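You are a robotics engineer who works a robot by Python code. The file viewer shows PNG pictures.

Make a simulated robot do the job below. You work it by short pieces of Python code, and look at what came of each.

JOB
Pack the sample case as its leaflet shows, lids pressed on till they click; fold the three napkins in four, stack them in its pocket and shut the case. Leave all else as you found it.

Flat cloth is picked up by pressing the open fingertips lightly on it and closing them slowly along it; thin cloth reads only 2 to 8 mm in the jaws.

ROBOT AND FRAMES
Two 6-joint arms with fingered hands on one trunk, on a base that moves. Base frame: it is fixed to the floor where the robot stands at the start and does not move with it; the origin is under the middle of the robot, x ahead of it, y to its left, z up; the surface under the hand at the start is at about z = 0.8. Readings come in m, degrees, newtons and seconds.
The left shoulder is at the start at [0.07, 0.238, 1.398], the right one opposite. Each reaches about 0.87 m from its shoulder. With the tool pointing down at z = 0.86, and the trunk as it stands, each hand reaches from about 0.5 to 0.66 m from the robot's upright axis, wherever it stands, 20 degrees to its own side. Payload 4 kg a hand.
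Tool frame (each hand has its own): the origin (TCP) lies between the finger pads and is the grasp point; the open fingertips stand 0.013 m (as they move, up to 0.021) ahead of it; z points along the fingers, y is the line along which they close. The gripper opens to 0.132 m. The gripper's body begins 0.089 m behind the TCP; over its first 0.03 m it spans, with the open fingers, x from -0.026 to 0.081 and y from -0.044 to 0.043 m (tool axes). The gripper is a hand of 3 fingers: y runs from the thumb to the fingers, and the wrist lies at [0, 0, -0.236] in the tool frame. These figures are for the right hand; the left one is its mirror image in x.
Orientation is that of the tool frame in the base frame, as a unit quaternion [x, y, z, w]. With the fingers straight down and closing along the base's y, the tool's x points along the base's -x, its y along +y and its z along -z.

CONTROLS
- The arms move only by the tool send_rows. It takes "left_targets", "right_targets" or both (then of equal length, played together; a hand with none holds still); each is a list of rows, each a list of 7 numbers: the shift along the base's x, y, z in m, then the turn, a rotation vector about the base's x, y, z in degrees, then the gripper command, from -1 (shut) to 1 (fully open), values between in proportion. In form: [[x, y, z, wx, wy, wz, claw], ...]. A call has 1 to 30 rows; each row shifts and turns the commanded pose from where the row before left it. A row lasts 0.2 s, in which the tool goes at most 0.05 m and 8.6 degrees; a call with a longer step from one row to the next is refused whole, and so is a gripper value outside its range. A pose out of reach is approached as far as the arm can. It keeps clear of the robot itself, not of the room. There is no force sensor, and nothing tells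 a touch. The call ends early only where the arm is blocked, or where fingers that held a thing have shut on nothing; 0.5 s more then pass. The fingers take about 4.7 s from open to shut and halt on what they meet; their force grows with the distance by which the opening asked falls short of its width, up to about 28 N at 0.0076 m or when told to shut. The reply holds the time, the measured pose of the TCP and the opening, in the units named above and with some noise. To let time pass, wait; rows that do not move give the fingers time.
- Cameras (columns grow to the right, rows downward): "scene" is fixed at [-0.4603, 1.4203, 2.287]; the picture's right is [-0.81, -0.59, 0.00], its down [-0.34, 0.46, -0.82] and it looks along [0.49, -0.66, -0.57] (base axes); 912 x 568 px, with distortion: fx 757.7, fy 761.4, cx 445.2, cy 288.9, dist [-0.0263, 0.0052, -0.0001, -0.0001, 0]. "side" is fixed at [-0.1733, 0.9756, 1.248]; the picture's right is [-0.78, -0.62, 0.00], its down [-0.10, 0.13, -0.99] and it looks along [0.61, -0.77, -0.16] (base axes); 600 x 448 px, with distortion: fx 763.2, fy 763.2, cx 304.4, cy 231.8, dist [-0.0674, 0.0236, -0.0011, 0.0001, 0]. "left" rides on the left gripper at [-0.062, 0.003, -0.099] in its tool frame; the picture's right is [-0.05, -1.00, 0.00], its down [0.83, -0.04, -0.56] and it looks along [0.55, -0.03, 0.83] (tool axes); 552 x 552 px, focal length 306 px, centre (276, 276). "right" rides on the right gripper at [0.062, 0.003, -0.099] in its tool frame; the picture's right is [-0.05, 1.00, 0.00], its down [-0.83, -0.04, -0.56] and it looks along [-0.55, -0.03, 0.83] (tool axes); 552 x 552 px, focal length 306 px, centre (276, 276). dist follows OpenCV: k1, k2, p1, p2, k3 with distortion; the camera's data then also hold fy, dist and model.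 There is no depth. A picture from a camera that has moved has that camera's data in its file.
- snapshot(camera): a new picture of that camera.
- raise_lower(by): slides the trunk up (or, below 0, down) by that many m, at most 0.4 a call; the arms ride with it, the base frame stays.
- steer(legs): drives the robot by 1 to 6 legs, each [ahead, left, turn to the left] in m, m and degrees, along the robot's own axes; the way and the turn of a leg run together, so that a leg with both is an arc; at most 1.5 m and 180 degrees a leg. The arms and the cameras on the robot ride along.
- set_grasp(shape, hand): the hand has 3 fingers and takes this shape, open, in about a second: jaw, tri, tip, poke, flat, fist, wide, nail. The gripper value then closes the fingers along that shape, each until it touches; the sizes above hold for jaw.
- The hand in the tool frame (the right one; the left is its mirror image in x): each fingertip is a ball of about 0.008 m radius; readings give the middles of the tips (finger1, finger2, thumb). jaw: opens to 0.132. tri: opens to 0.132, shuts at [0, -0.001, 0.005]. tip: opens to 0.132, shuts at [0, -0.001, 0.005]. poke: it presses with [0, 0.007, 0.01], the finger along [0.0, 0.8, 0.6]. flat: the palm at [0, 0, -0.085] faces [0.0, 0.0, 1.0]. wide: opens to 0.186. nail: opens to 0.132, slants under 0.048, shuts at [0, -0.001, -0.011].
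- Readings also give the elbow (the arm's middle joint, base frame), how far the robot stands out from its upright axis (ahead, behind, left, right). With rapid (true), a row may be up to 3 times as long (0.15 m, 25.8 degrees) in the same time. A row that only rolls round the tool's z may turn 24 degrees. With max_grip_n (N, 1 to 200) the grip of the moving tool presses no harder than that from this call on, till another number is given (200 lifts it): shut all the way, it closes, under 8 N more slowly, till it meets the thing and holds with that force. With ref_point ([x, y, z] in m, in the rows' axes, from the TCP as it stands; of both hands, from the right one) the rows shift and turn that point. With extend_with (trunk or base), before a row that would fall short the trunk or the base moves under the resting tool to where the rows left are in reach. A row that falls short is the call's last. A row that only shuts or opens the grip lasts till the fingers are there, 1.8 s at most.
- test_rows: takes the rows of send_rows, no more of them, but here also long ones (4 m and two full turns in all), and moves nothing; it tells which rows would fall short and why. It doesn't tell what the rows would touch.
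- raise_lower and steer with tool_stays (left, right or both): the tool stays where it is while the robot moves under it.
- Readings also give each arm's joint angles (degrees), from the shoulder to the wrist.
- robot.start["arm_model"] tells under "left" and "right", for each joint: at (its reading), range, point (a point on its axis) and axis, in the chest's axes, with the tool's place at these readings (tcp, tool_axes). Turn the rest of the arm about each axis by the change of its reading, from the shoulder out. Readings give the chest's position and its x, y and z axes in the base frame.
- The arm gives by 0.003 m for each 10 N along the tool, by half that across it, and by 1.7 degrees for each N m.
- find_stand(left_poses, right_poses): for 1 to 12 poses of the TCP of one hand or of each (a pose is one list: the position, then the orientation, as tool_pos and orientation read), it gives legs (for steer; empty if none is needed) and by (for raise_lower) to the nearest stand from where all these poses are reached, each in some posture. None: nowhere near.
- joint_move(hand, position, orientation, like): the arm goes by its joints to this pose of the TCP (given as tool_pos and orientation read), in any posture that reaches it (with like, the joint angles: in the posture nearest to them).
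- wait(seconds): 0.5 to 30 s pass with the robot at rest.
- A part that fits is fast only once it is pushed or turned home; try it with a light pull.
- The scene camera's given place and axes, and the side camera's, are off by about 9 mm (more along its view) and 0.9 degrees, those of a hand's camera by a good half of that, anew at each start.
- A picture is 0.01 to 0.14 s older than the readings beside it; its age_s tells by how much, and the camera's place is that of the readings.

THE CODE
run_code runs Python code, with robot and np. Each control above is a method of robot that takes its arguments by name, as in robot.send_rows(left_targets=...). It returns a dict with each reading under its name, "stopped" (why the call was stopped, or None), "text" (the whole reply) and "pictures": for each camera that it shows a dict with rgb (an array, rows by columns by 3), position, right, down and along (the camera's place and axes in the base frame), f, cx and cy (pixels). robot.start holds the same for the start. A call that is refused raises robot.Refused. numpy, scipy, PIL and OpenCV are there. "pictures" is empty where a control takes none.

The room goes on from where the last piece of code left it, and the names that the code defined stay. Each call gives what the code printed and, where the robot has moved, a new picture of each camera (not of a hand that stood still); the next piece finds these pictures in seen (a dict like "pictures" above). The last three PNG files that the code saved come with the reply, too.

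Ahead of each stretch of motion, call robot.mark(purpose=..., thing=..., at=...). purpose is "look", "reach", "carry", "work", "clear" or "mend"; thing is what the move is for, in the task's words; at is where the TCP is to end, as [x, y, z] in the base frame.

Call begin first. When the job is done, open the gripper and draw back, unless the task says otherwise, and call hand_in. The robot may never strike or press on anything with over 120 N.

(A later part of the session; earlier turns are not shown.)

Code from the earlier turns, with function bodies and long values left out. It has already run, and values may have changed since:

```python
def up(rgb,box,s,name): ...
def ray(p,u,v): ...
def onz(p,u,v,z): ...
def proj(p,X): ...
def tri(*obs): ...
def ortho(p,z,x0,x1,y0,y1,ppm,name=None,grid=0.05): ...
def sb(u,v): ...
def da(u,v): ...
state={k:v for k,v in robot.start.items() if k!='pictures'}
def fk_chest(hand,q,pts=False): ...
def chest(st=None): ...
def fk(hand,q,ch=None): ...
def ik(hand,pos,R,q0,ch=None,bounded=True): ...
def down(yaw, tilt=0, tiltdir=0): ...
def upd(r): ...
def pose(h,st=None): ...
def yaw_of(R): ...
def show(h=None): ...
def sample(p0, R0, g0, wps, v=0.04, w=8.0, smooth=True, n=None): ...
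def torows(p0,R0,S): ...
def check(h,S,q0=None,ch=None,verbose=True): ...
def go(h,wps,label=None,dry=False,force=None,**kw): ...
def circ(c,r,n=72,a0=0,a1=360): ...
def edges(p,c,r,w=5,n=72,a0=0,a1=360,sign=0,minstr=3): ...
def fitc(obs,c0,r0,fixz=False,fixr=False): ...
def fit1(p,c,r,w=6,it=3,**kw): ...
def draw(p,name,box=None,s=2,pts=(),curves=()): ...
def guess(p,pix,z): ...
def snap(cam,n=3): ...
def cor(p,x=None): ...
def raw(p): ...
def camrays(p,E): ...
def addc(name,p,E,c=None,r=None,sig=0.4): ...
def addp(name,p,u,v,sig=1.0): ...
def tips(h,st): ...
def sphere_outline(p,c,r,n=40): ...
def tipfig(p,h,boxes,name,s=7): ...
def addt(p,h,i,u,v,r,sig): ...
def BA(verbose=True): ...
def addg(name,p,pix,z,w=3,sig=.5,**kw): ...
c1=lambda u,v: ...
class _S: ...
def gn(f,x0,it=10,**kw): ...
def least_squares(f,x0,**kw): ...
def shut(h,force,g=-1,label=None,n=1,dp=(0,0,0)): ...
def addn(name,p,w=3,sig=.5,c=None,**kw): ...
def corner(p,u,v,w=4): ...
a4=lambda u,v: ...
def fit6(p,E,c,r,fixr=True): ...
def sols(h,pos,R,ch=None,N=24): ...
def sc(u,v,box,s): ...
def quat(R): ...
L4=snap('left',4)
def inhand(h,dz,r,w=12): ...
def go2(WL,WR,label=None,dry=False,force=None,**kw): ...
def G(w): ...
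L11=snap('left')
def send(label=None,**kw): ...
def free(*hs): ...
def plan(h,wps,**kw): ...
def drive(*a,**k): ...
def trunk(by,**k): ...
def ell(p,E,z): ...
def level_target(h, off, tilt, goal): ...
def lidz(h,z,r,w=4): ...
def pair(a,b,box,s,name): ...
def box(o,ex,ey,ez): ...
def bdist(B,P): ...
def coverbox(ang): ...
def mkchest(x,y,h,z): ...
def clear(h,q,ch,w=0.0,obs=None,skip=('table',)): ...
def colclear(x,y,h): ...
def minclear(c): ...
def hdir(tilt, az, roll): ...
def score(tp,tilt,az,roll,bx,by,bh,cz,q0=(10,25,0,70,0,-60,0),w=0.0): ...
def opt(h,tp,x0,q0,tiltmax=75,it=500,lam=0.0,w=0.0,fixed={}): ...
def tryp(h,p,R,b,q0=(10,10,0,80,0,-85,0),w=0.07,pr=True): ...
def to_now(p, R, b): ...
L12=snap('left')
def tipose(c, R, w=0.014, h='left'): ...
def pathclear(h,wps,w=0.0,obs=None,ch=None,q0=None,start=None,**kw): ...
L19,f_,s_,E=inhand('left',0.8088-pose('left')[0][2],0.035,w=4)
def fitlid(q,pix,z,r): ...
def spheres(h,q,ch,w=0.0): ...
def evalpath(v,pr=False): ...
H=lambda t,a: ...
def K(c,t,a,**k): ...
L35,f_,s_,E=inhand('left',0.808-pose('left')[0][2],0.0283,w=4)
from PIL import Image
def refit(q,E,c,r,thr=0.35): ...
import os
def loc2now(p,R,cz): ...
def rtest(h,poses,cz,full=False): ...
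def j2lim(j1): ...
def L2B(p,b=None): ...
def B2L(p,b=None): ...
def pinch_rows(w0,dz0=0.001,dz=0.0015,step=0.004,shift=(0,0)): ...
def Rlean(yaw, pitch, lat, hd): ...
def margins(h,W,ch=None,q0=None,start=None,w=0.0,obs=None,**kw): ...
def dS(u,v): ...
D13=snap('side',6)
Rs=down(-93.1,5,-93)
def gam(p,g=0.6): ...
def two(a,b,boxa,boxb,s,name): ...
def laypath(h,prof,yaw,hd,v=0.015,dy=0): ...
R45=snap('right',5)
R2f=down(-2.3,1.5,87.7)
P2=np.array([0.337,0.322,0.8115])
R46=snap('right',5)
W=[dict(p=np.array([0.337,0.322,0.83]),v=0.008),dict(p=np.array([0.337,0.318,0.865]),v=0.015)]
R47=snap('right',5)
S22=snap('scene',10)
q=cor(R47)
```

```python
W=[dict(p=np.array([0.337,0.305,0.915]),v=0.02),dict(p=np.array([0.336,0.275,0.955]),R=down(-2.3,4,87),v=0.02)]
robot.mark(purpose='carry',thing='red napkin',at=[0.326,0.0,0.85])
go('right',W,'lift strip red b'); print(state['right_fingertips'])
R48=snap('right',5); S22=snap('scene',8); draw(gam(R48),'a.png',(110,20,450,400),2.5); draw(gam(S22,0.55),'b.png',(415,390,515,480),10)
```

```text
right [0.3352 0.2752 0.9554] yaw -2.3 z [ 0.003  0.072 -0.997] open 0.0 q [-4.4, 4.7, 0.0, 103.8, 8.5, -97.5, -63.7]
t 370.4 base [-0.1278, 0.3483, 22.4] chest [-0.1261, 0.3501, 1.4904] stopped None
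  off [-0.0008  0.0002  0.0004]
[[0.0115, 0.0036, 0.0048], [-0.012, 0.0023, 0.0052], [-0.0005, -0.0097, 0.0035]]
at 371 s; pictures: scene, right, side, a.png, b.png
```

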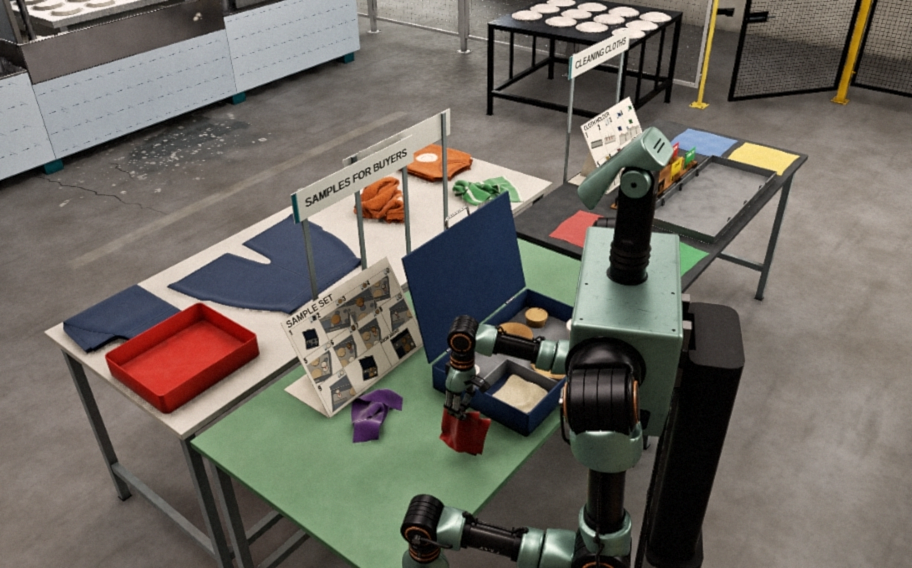

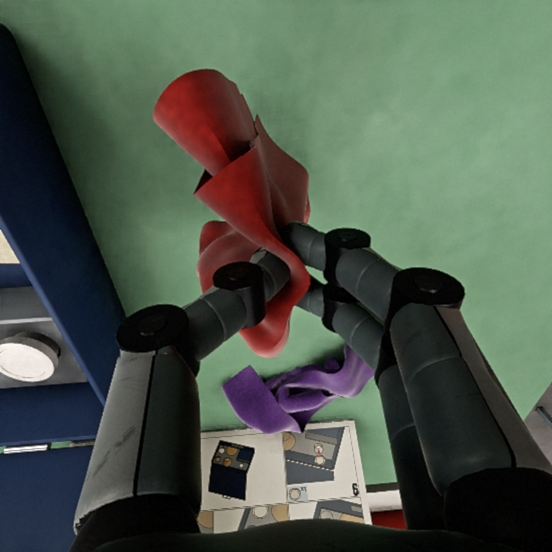

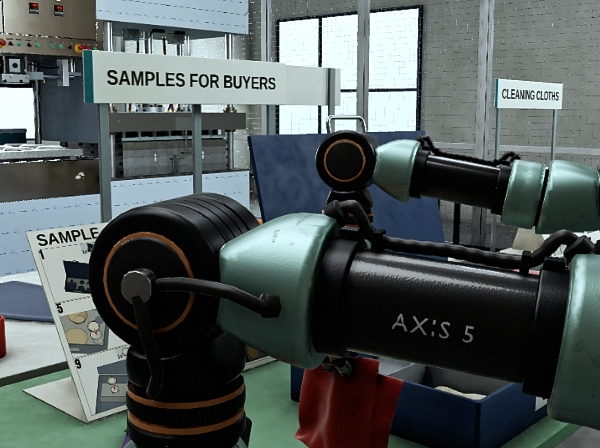

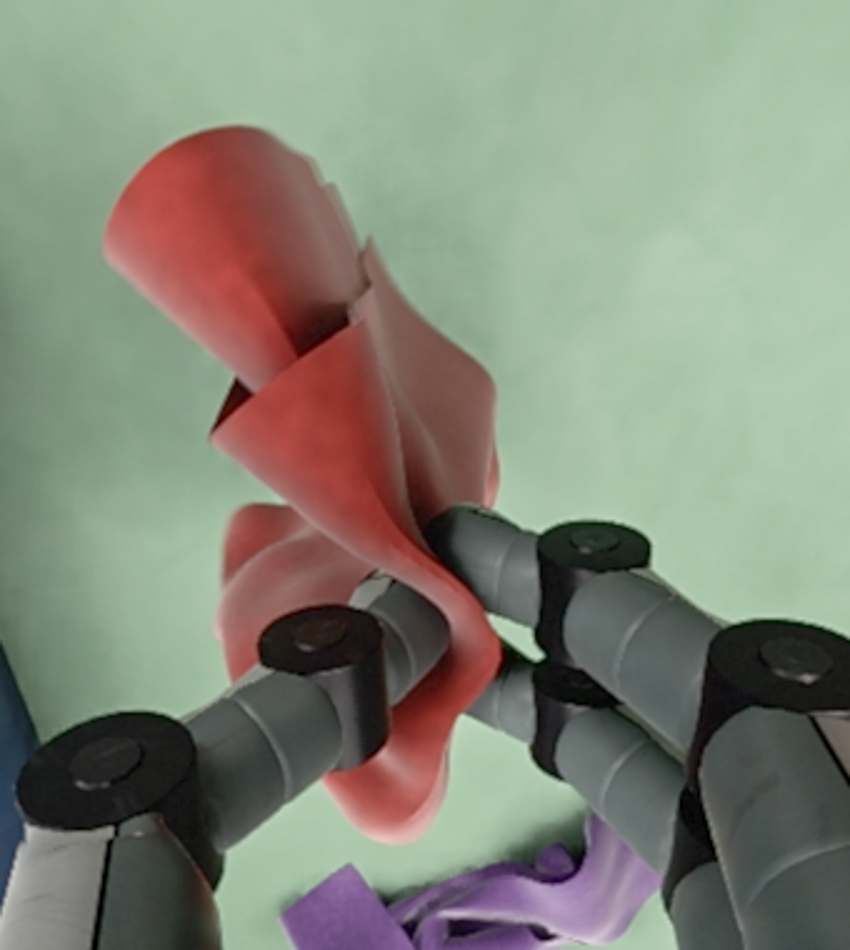

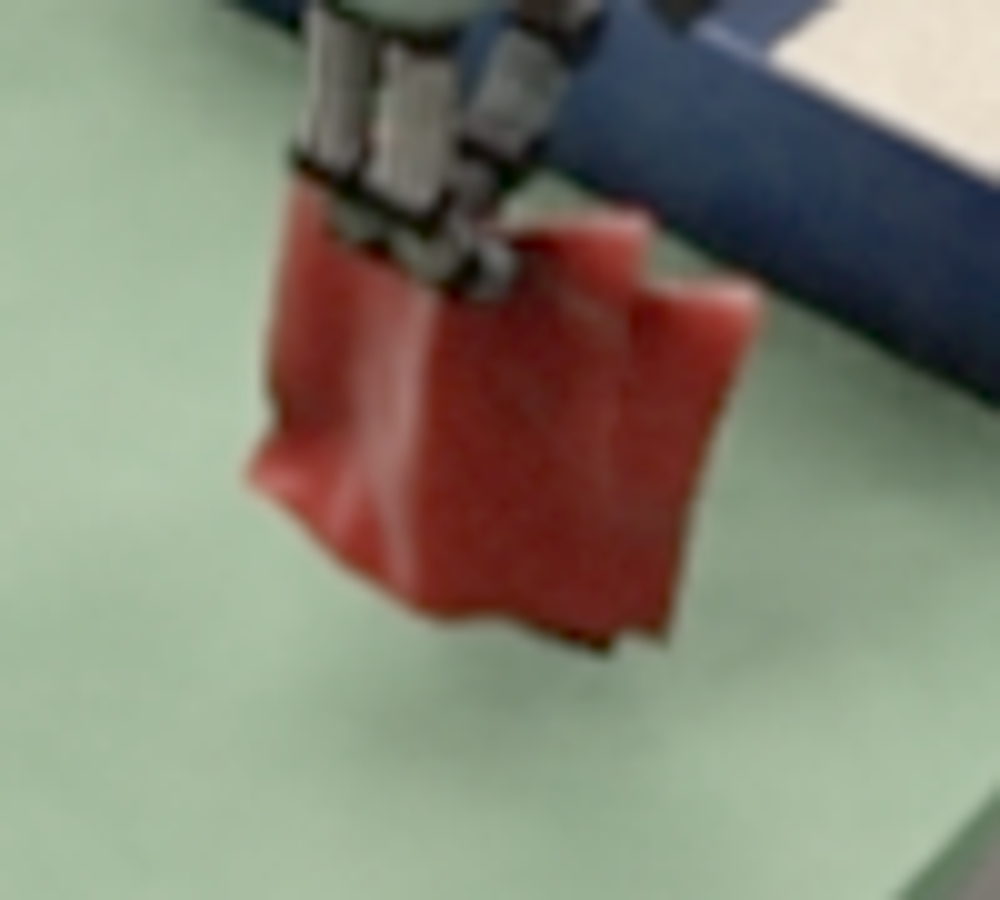

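```python
W=[dict(p=np.array([0.335,0.185,0.934]),R=down(-3.1,10,87),v=0.025),dict(p=np.array([0.333,0.10,0.918]),R=down(-3.1,14,87),v=0.016),dict(p=np.array([0.331,0.055,0.905]),v=0.014),dict(p=np.array([0.329,0.02,0.878]),R=down(-3.1,10,87),v=0.012),dict(p=np.array([0.328,-0.010,0.852]),R=down(-3.1,6,87),v=0.01)]
margins('right',W,w=0.0)
go('right',W,'red to pocket')
S23=snap('scene',6); R49=snap('right',5)
draw(gam(S23),'a.png',(450,330,590,450),6); draw(gam(R49),'b.png',(0,0,552,420),2)
```

```text
right n 22 err 0.00 j2 margin min 16.9 at 0 j4 min 76 j6 -96.0 j7 -79.0 -60.0 {'case': (0.02, 36, 10), 'pk2': (0.022, 39, 21)}
right [ 0.3284 -0.0102  0.8521] yaw -3.1 z [ 0.007  0.11  -0.994] open 0.0 q [-20.3, 43.4, 0.0, 76.6, 54.9, -58.7, -78.7]
t 375.9 base [-0.1278, 0.3483, 22.4] chest [-0.1261, 0.3485, 1.4904] stopped None
  off [ 0.0004 -0.0002  0.0001]
at 376 s; pictures: scene, right, side, a.png, b.png
```

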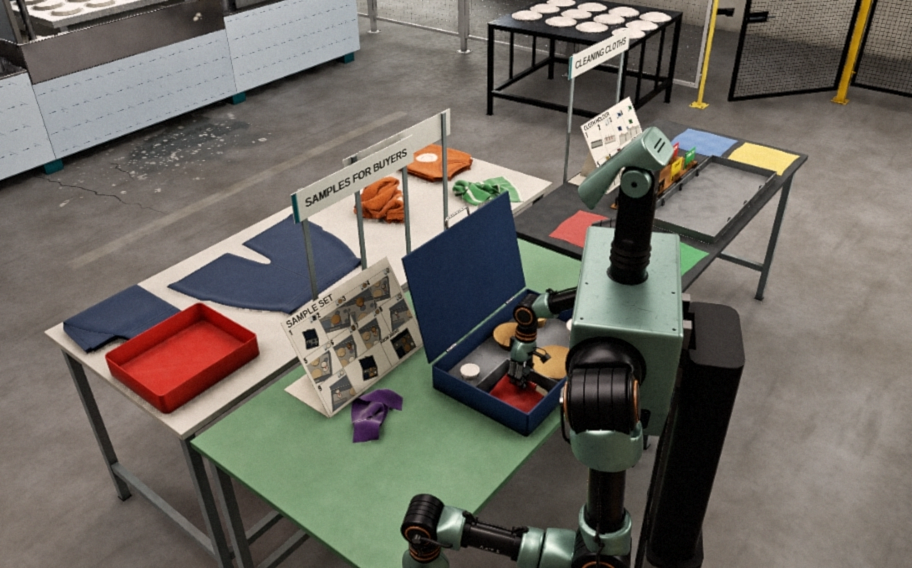

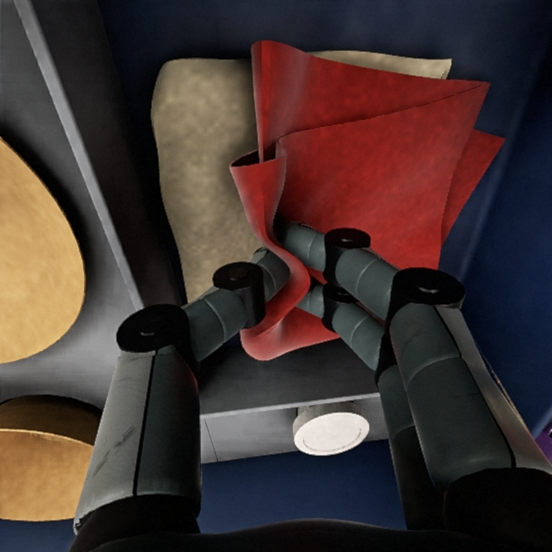

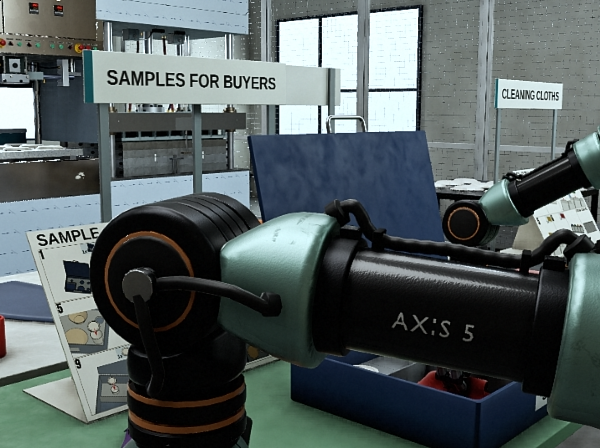

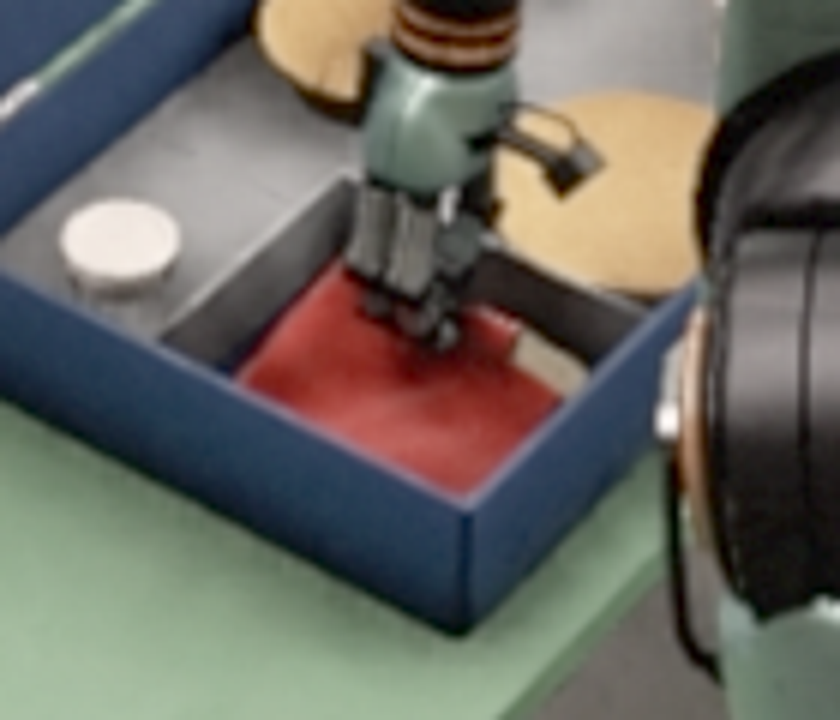

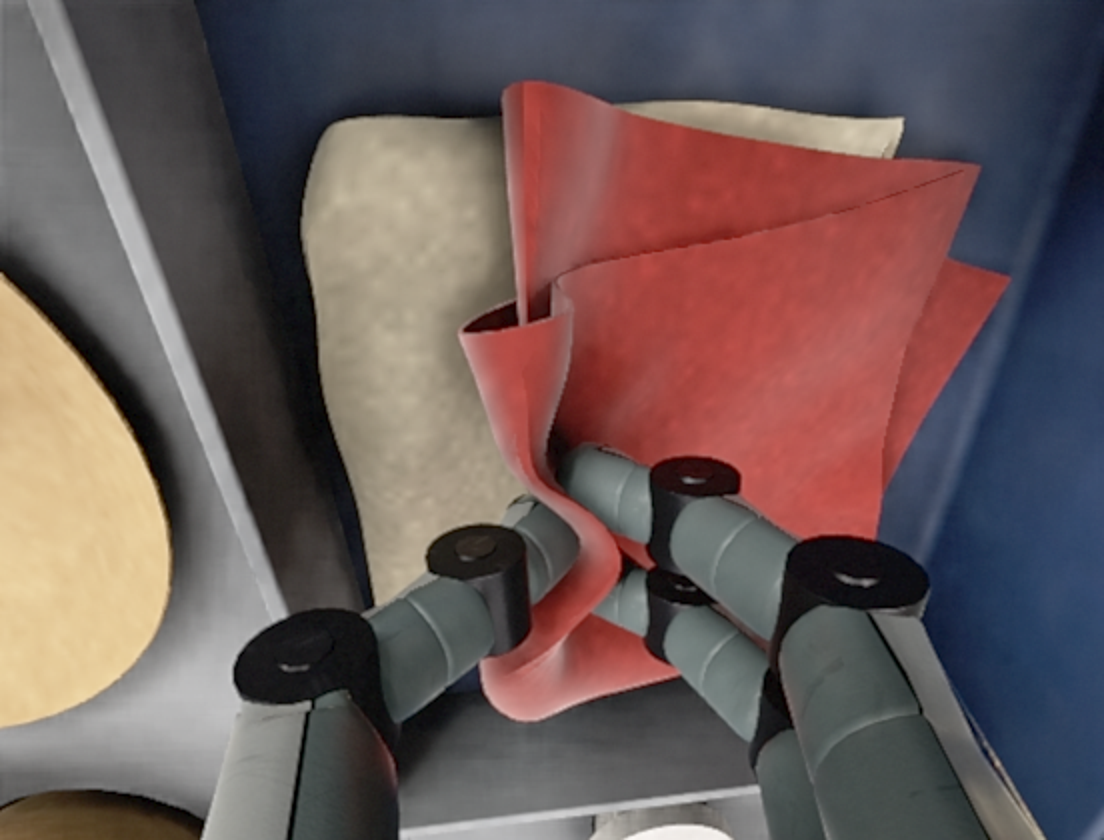

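```python
q=cor(R49); print(onz(q,489,83,0.814),onz(q,504,138,0.808),onz(q,440,268,0.814))
W=[dict(p=np.array([0.326,-0.017,0.840]),R=down(-3.1,4,-93),v=0.005),dict(p=np.array([0.3255,-0.021,0.844]),R=down(-3.1,10,-93),g=G(0.03),n=6),dict(p=np.array([0.325,-0.032,0.860]),v=0.007),dict(p=np.array([0.325,-0.028,0.887]),v=0.015),dict(p=np.array([0.326,-0.012,0.925]),R=down(-30),g=G(0.055),v=0.025)]
margins('right',W,w=0.03)
robot.mark(purpose='clear',thing='red napkin',at=[float(x) for x in W[-1]['p']])
go('right',W,'red release')
S23=snap('scene',6); R50=snap('right',5)
draw(gam(S23),'a.png',(450,330,590,450),6); ortho(gam(cor(R50)),0.816,0.2,0.45,-0.1,0.15,3600,'b.png');
```

```text
[0.2735 0.0848 0.814 ] [0.2984 0.104  0.808 ] [0.3665 0.0827 0.814 ]
right n 18 err 0.00 j2 margin min 45.0 at 8 j4 min 77 j6 -72.0 j7 -77.0 -33.0 {'pk2': (0.006, 39, 2)}
right [ 0.3258 -0.0128  0.9259] yaw -30.1 z [-0.001  0.002 -1.   ] open 0.053 q [-30.0, 56.6, 0.0, 95.0, 54.6, -62.8, -33.0]
t 380.0 base [-0.1278, 0.3483, 22.4] chest [-0.1262, 0.3483, 1.4904] stopped None
  off [-0.0002 -0.0008  0.0009]
at 380 s; pictures: scene, right, side, a.png, b.png
```

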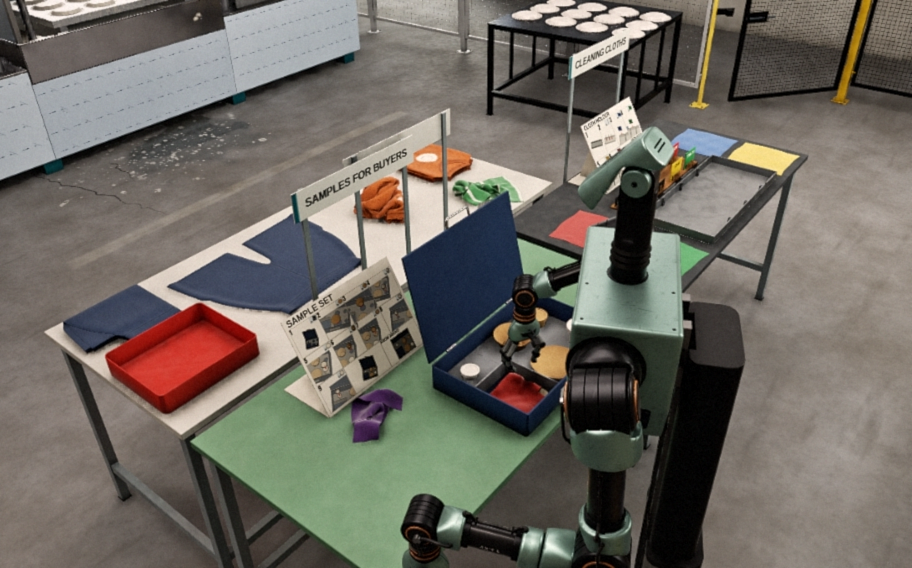

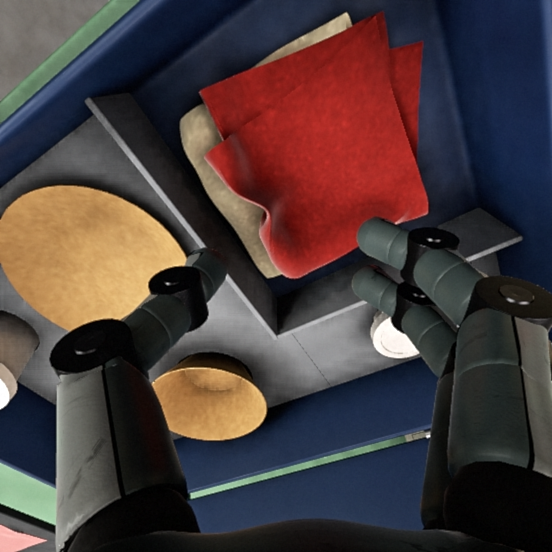

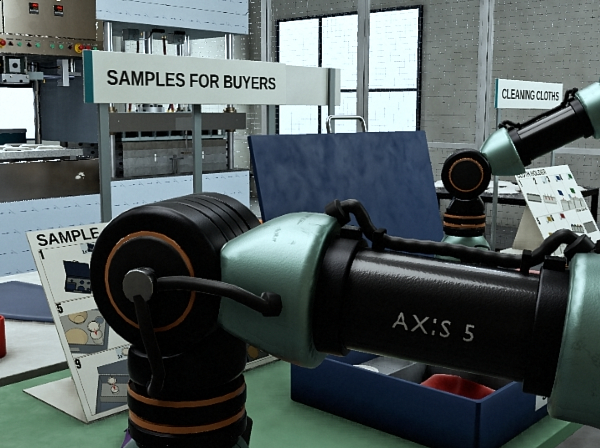

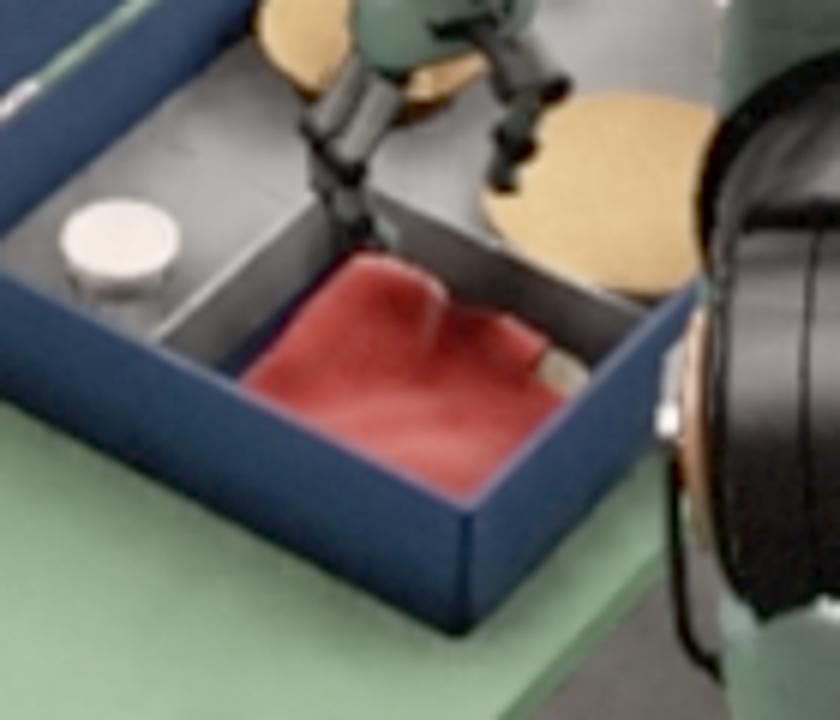

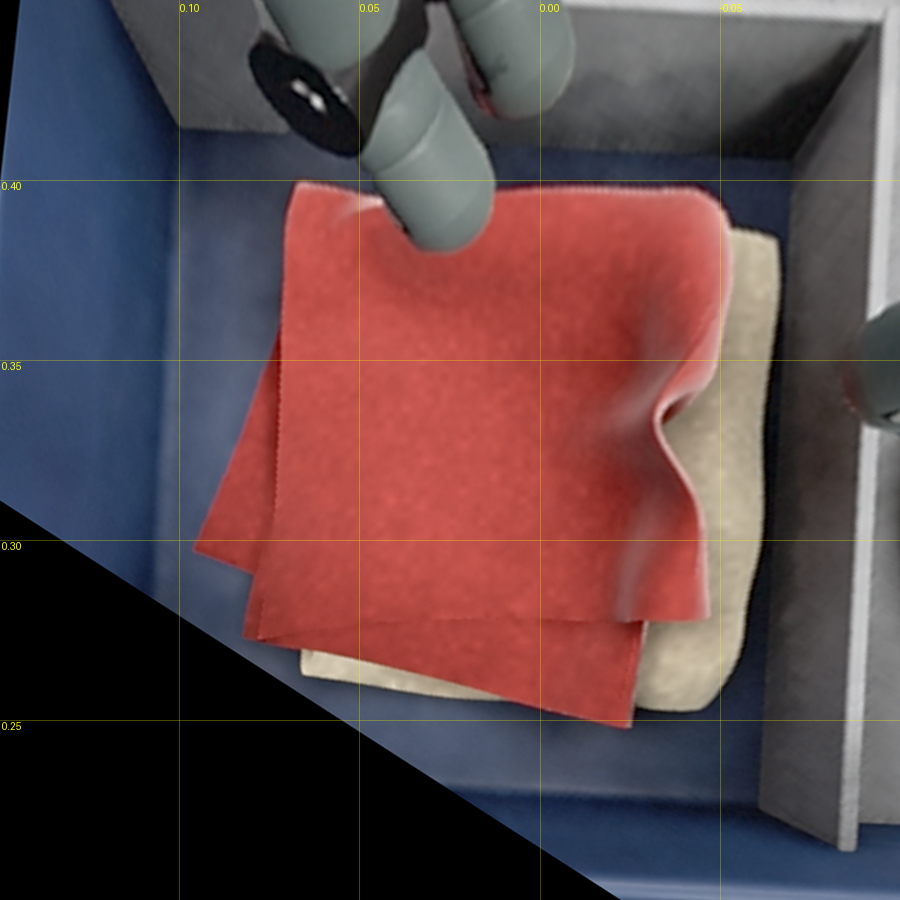

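```python
W=[dict(p=np.array([0.328,-0.004,0.91]),R=down(-78),g=G(0.04),v=0.03),dict(p=np.array([0.329,-0.006,0.878]),R=Rs,v=0.02),dict(p=np.array([0.329,-0.010,0.853]),v=0.012),dict(p=np.array([0.328,-0.026,0.842]),v=0.006),dict(p=np.array([0.3275,-0.038,0.828]),v=0.005),
   dict(p=np.array([0.3275,-0.038,0.828]),n=1),dict(p=np.array([0.328,-0.036,0.848]),v=0.01),dict(p=np.array([0.329,-0.028,0.90]),R=down(-90),v=0.025),dict(p=np.array([0.332,-0.008,0.945]),R=down(-85),v=0.03)]
margins('right',W,w=0.04)
robot.mark(purpose='work',thing='red napkin (smooth the fold flat)',at=[0.3275,-0.038,0.828])
go('right',W[:6],'pat red')
robot.mark(purpose='clear',thing='red napkin',at=[0.332,-0.008,0.945])
go('right',W[6:],'pat red off')
S24=snap('scene',6); R51=snap('right',5)
draw(gam(S24),'a.png',(450,330,590,450),6); ortho(gam(cor(R51)),0.816,0.2,0.45,-0.1,0.15,3600,'b.png');
```

```text
right n 25 err 0.00 j2 margin min 47.0 at 17 j4 min 72 j6 -69.0 j7 -30.0 25.0 {'front': (0.034, 38, 13), 'pk1': (0.026, 30, 17), 'pk2': (0.009, 35, 17)}
right [ 0.3275 -0.0385  0.8288] yaw -93.1 z [-0.009 -0.089 -0.996] open 0.0401 q [-15.8, 38.0, 0.0, 72.0, 37.3, -61.9, 15.6]
t 384.3 base [-0.1278, 0.3483, 22.4] chest [-0.1264, 0.349, 1.4905] stopped None
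  off [-0.     -0.0005  0.0008]
right [ 0.3319 -0.0085  0.9451] yaw -85.1 z [ 0.    -0.003 -1.   ] open 0.0401 q [-31.2, 60.5, 0.0, 98.1, 56.4, -63.0, 25.4]
t 386.2 base [-0.1278, 0.3483, 22.4] chest [-0.126, 0.3486, 1.4904] stopped None
  off [-0.0001 -0.0005  0.0001]
at 386 s; pictures: scene, right, side, a.png, b.png
```

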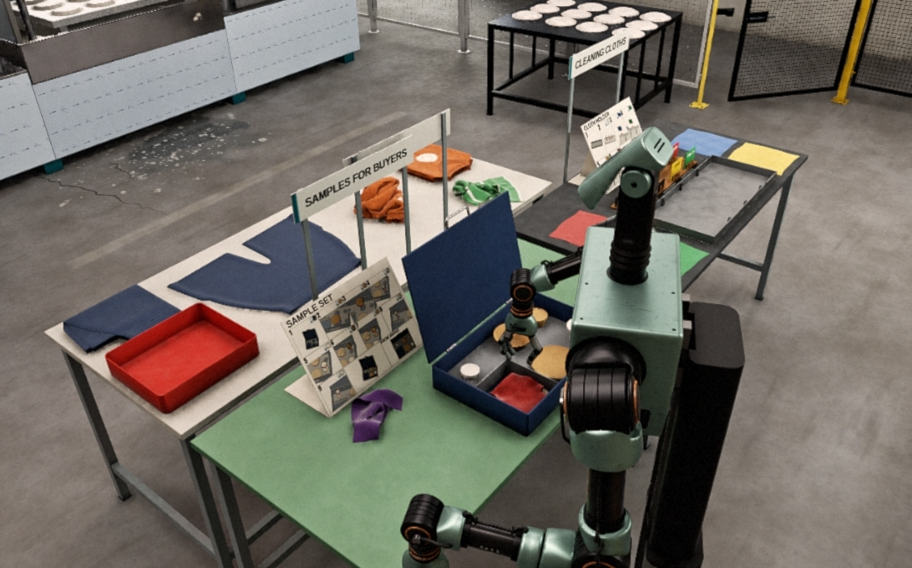

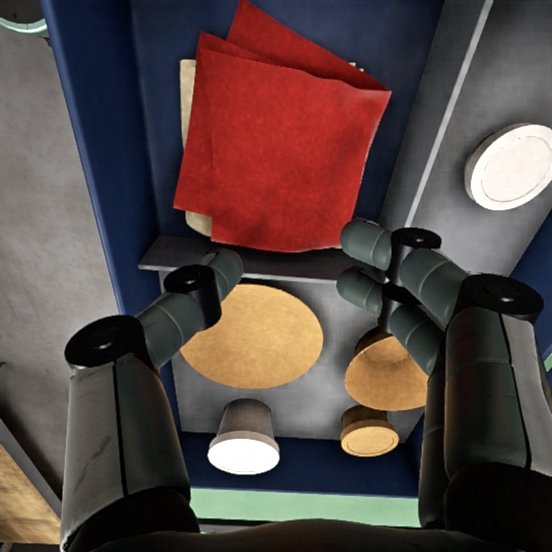

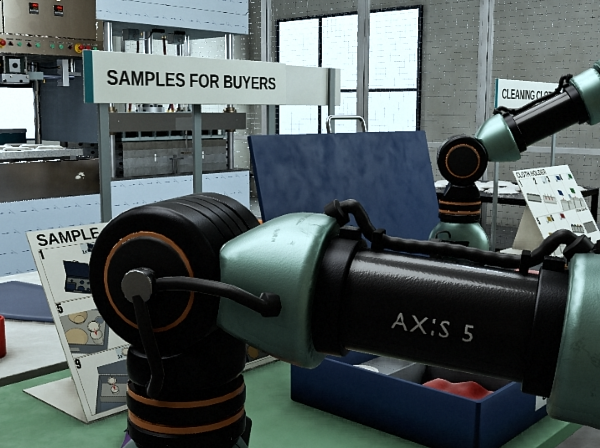

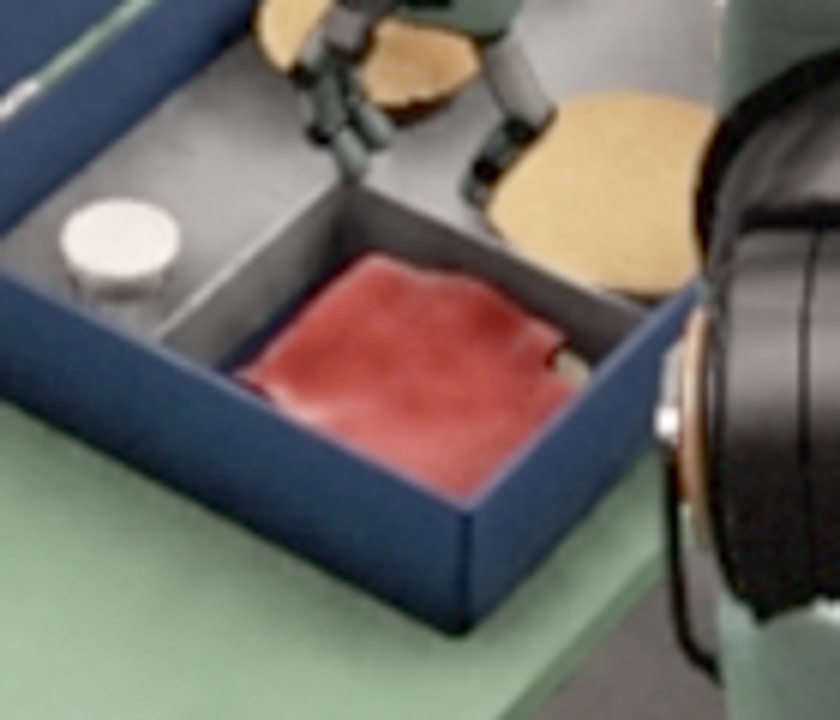

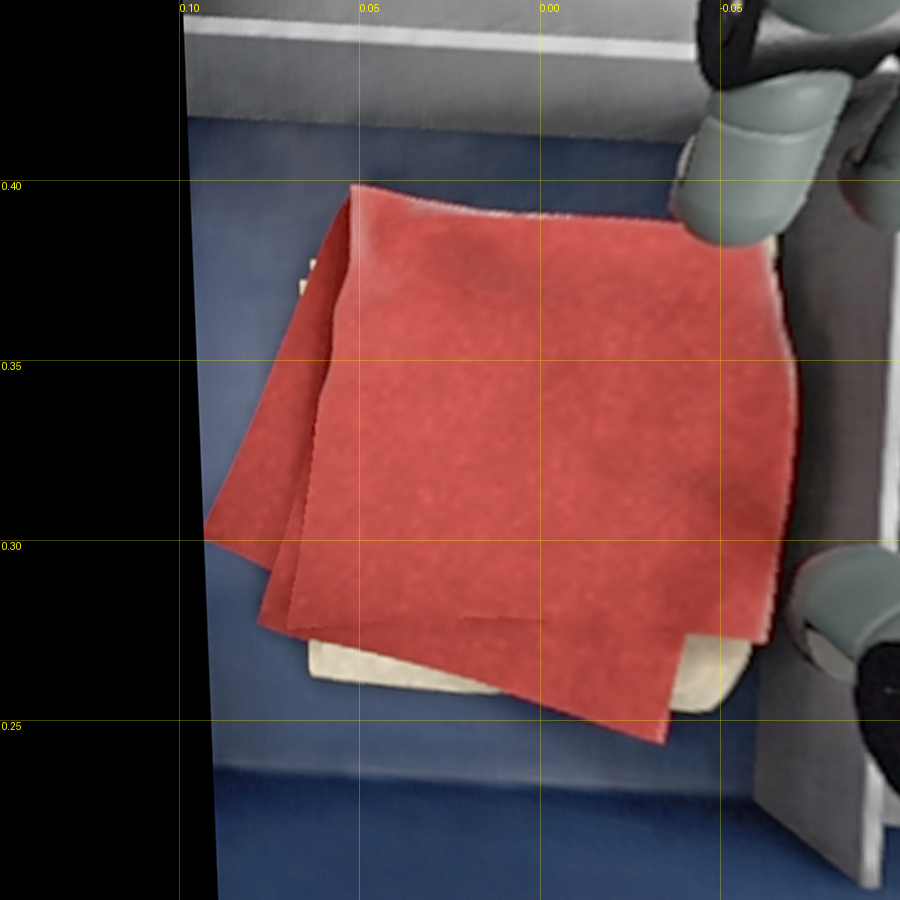

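```python
def crop(P_,c,half,size,g=0.6):
    P_=gam(cor(P_),g); u,v=proj(P_,np.array(c))[0].astype(int); d=(np.array(c)-P_['position'])@P_['along']; s=int(half/d*P_['f'])
    draw(P_,'t1.png',(u-s,v-s,u+s,v+s),size/(2*s)); im=np.array(Image.open('t1.png').convert('RGB').resize((size,size))); os.remove('t1.png'); print((u-s,v-s),size/(2*s),P_['position'].round(3)); return im
c=(0.62,0.29,0.815)
Image.fromarray(np.hstack([crop(L35,c,0.15,950),crop(L19,c,0.15,950)])).save('a.png')
Image.fromarray(np.hstack([crop(L11,c,0.13,950),crop(L4,c,0.13,950)])).save('b.png')
Image.fromarray(np.hstack([crop(R45,c,0.13,950),crop(D13,c,0.11,950)])).save('c.png')
```

```text
(np.int64(-5), np.int64(208)) 1.9230769230769231 [0.508 0.131 0.909]
(np.int64(-17), np.int64(188)) 1.806083650190114 [0.652 0.115 0.91 ]
(np.int64(221), np.int64(237)) 4.398148148148148 [0.353 0.206 1.072]
(np.int64(160), np.int64(212)) 4.318181818181818 [0.545 0.523 1.083]
(np.int64(173), np.int64(307)) 4.6568627450980395 [0.266 0.325 1.041]
(np.int64(93), np.int64(339)) 6.1688311688311686 [-0.172  0.973  1.246]
at 386 s; pictures: a.png, b.png, c.png
```

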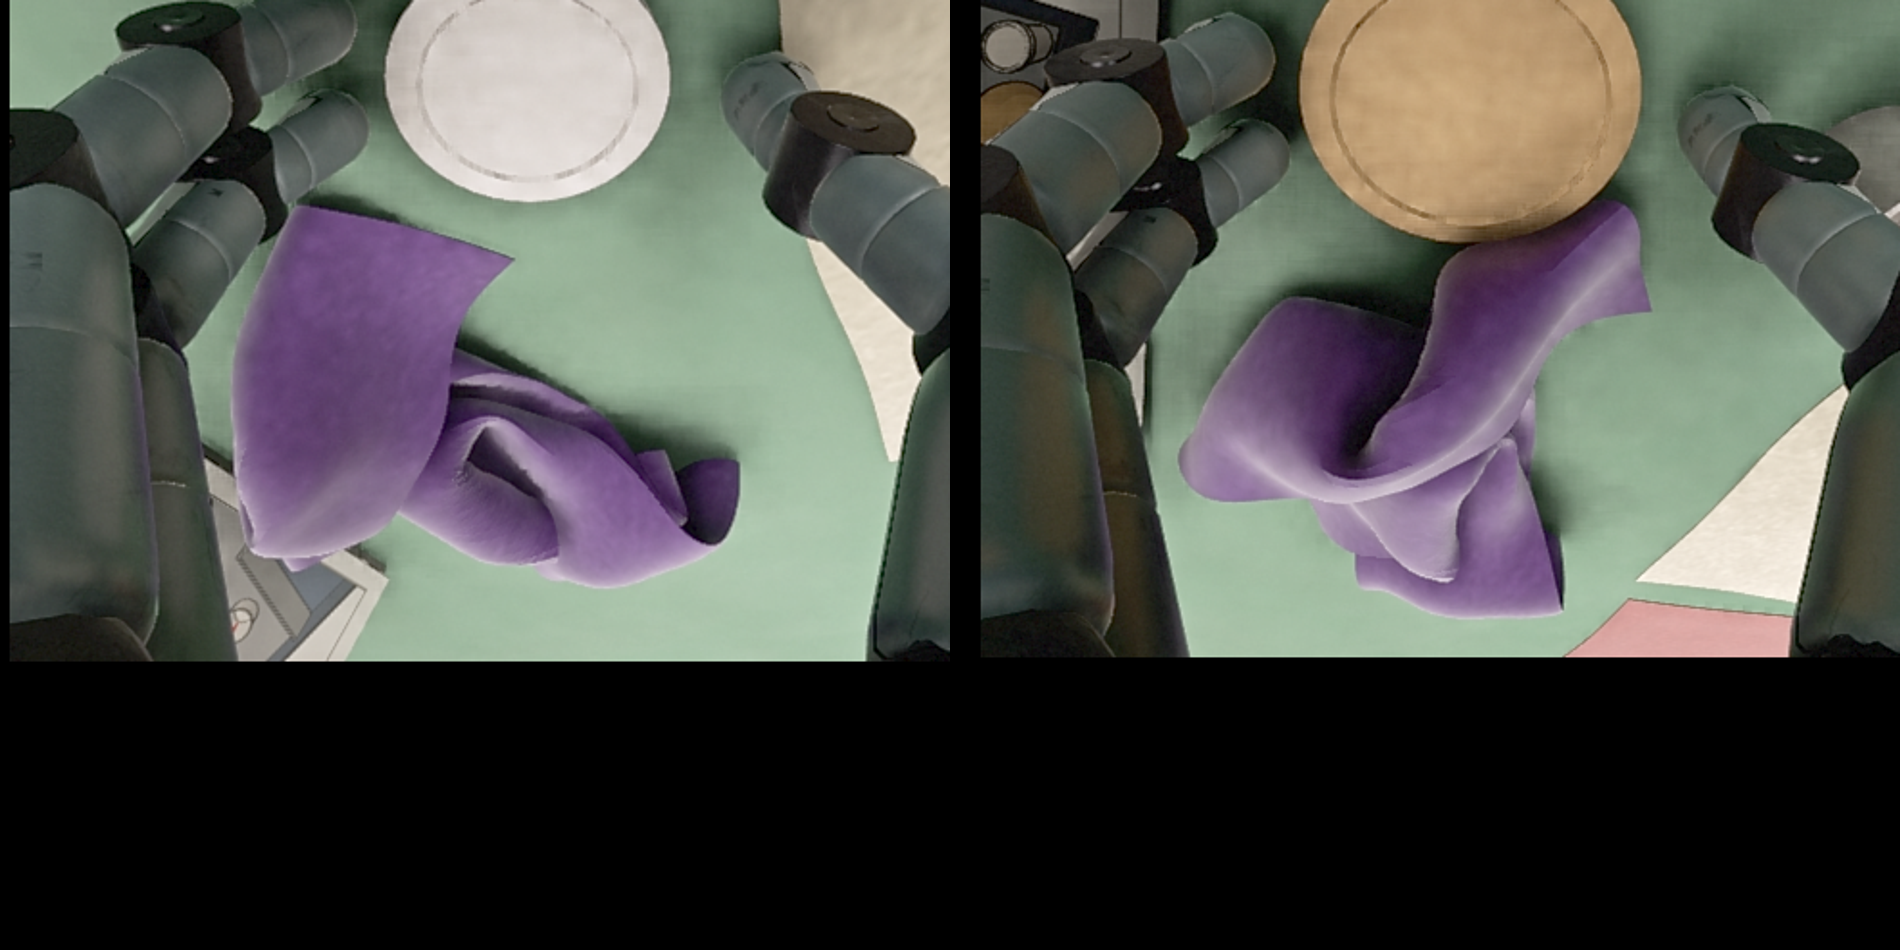

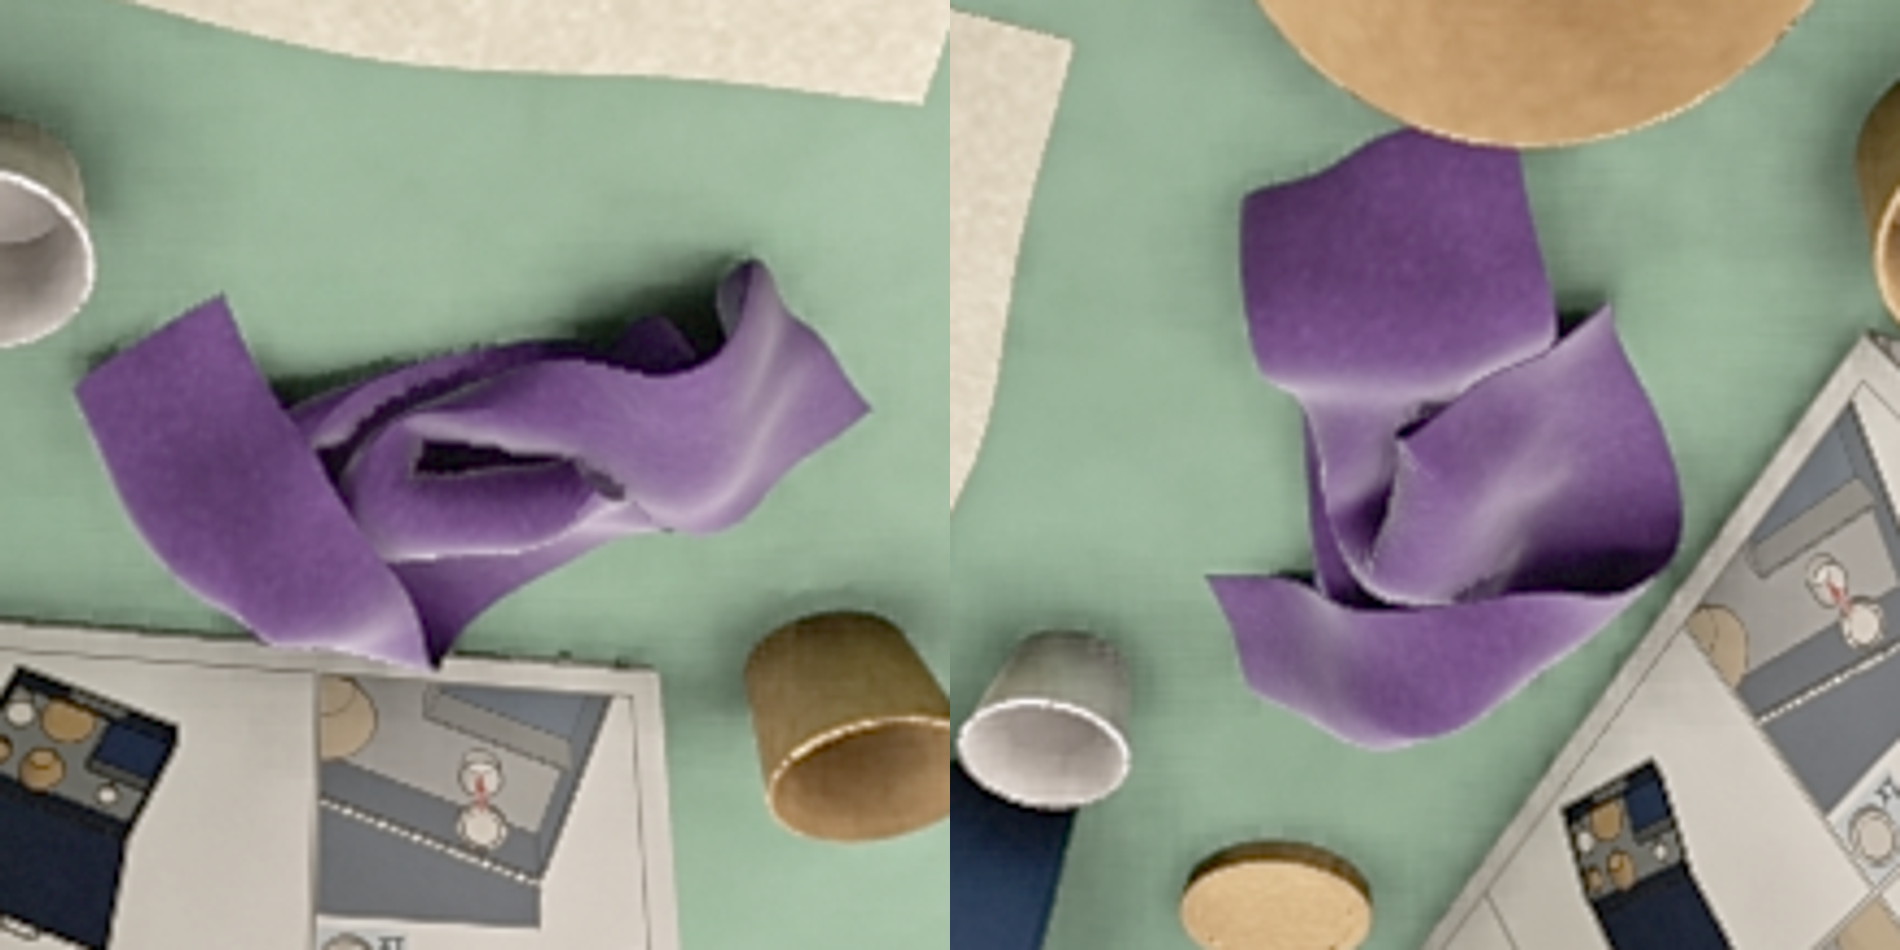

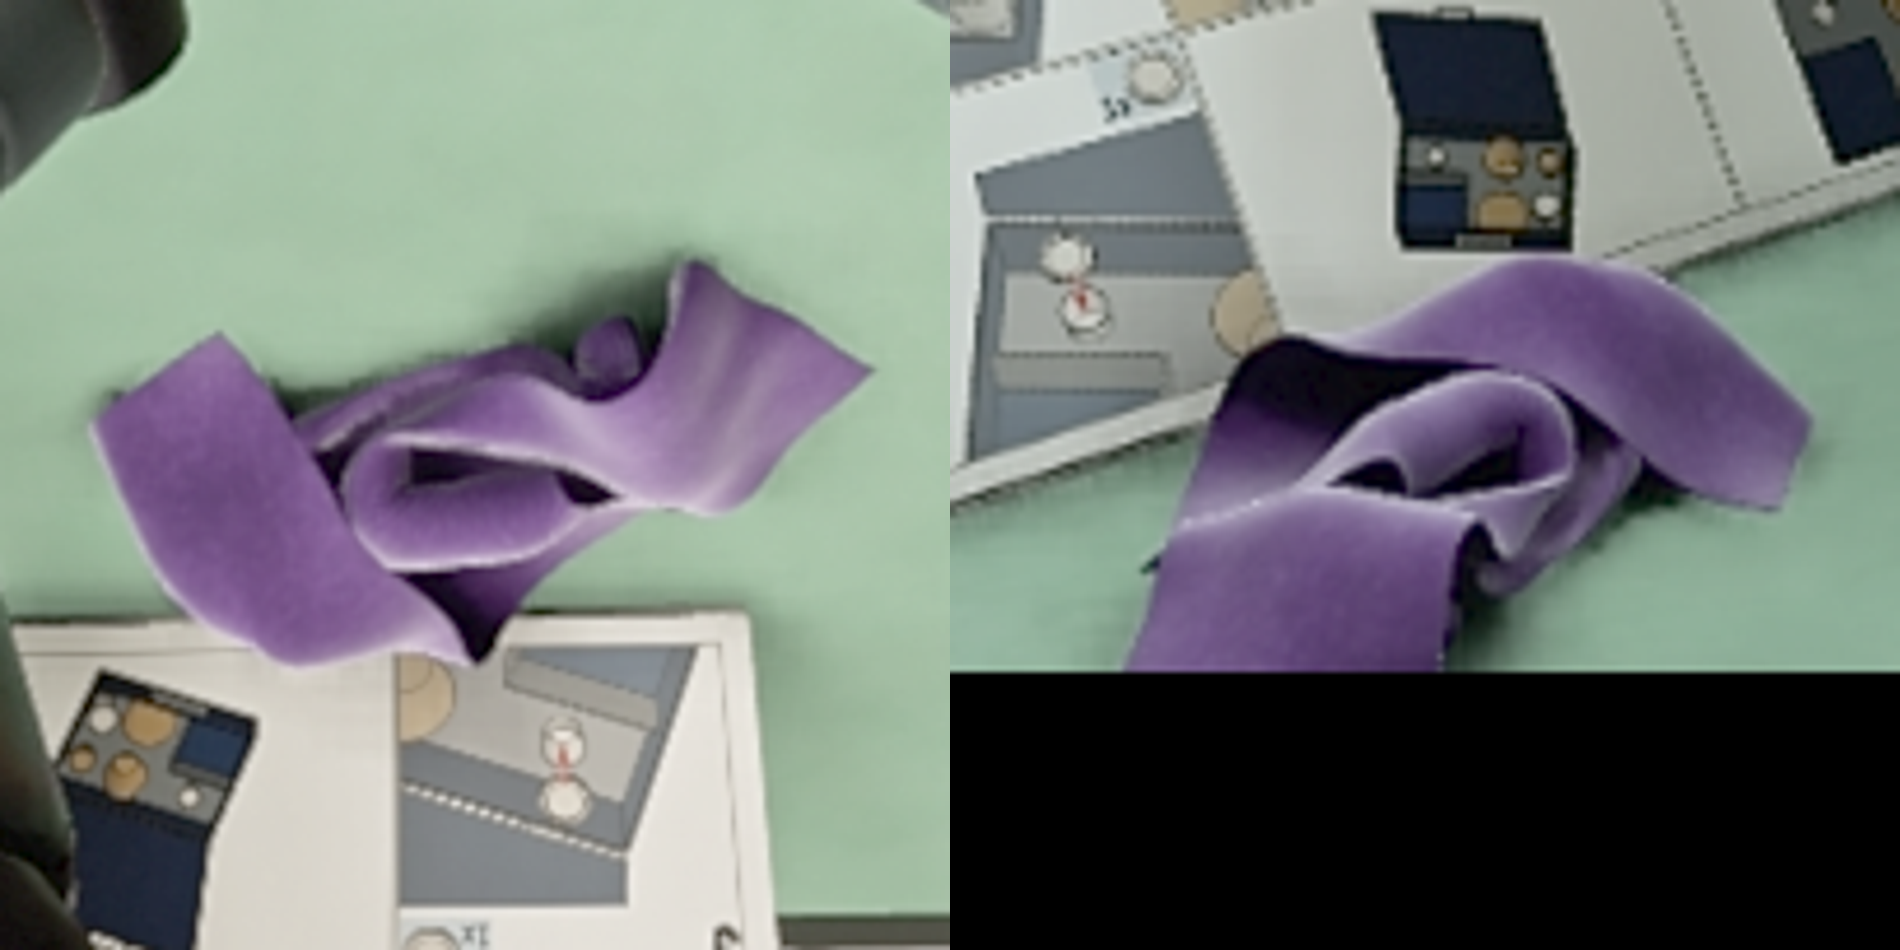

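```python
def px(o,s,u,v): return o[0]+(u+.5)/s-.5,o[1]+(v+.5)/s-.5
l35=lambda u,v:(cor(L35),*px((-5,208),1.92308,u,v)); l19=lambda u,v:(cor(L19),*px((-17,188),1.80608,u-950,v))
l11=lambda u,v:(cor(L11),*px((221,237),4.39815,u,v)); l4=lambda u,v:(cor(L4),*px((160,212),4.31818,u-950,v))
r45=lambda u,v:(cor(R45),*px((173,307),4.65686,u,v)); d13=lambda u,v:(cor(D13),*px((93,339),6.16883,u-950,v))
print('A',tri(l35(514,259),r45(220,332),d13(1778,510)))
print('A fold',tri(l35(298,206),r45(90,425),d13(1815,420)))
print('C',tri(l4(1611,303),d13(1140,573),l19(1357,590)))
print('C',tri(l4(1611,303),d13(1140,573)))
print('B',tri(l11(871,409),r45(875,369)))
print('B curl',tri(l11(750,258),r45(690,260),l4(1245,196),l35(739,462)))
print('far hump',tri(l11(438,668),r45(478,663),d13(1285,335)))
print('top',tri(r45(300,667),d13(1560,258)))
print('left hump',tri(l4(1557,335),r45(725,515),d13(1180,525)))
Image.fromarray(crop(L12,(0.63,0.34,0.81),0.1,1000)).save('a.png')
```

```text
A (array([0.57  , 0.2264, 0.8005]), [array([-1.2,  1.8]), array([ 0.2, -0.2]), array([0.6, 0.4])])
A fold (array([0.6024, 0.1833, 0.803 ]), [array([ 1.4, -1.3]), array([-0.4, -0.5]), array([-0.8, -0.7])])
C (array([0.6347, 0.3639, 0.8184]), [array([-6.8, -4. ]), array([-0.7, -3.5]), array([-8., -3.])])
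C (array([0.6479, 0.3535, 0.8059]), [array([-0.2,  0.2]), array([-0.2,  0.1])])
B (array([0.6006, 0.3982, 0.8012]), [array([-0.2, -0.3]), array([0.2, 0.3])])
B curl (array([0.5515, 0.3504, 0.8008]), [array([-0.2, -0.3]), array([ 0.9, -0.7]), array([-0.7,  0.7]), array([-1.6,  0.7])])
far hump (array([0.6769, 0.2849, 0.8348]), [array([-0.2,  0.5]), array([0.5, 0.2]), array([0.4, 0.5])])
top (array([0.6253, 0.2446, 0.8575]), [array([ 0. , -1.8]), array([-0.4, -1.1])])
left hump (array([0.6317, 0.3537, 0.8227]), [array([-0.2, -2.3]), array([-1.1,  1.2]), array([ 0. , -0.3])])
(np.int64(222), np.int64(-138)) 3.0120481927710845 [0.698 0.365 1.046]
at 386 s; pictures: a.png
```

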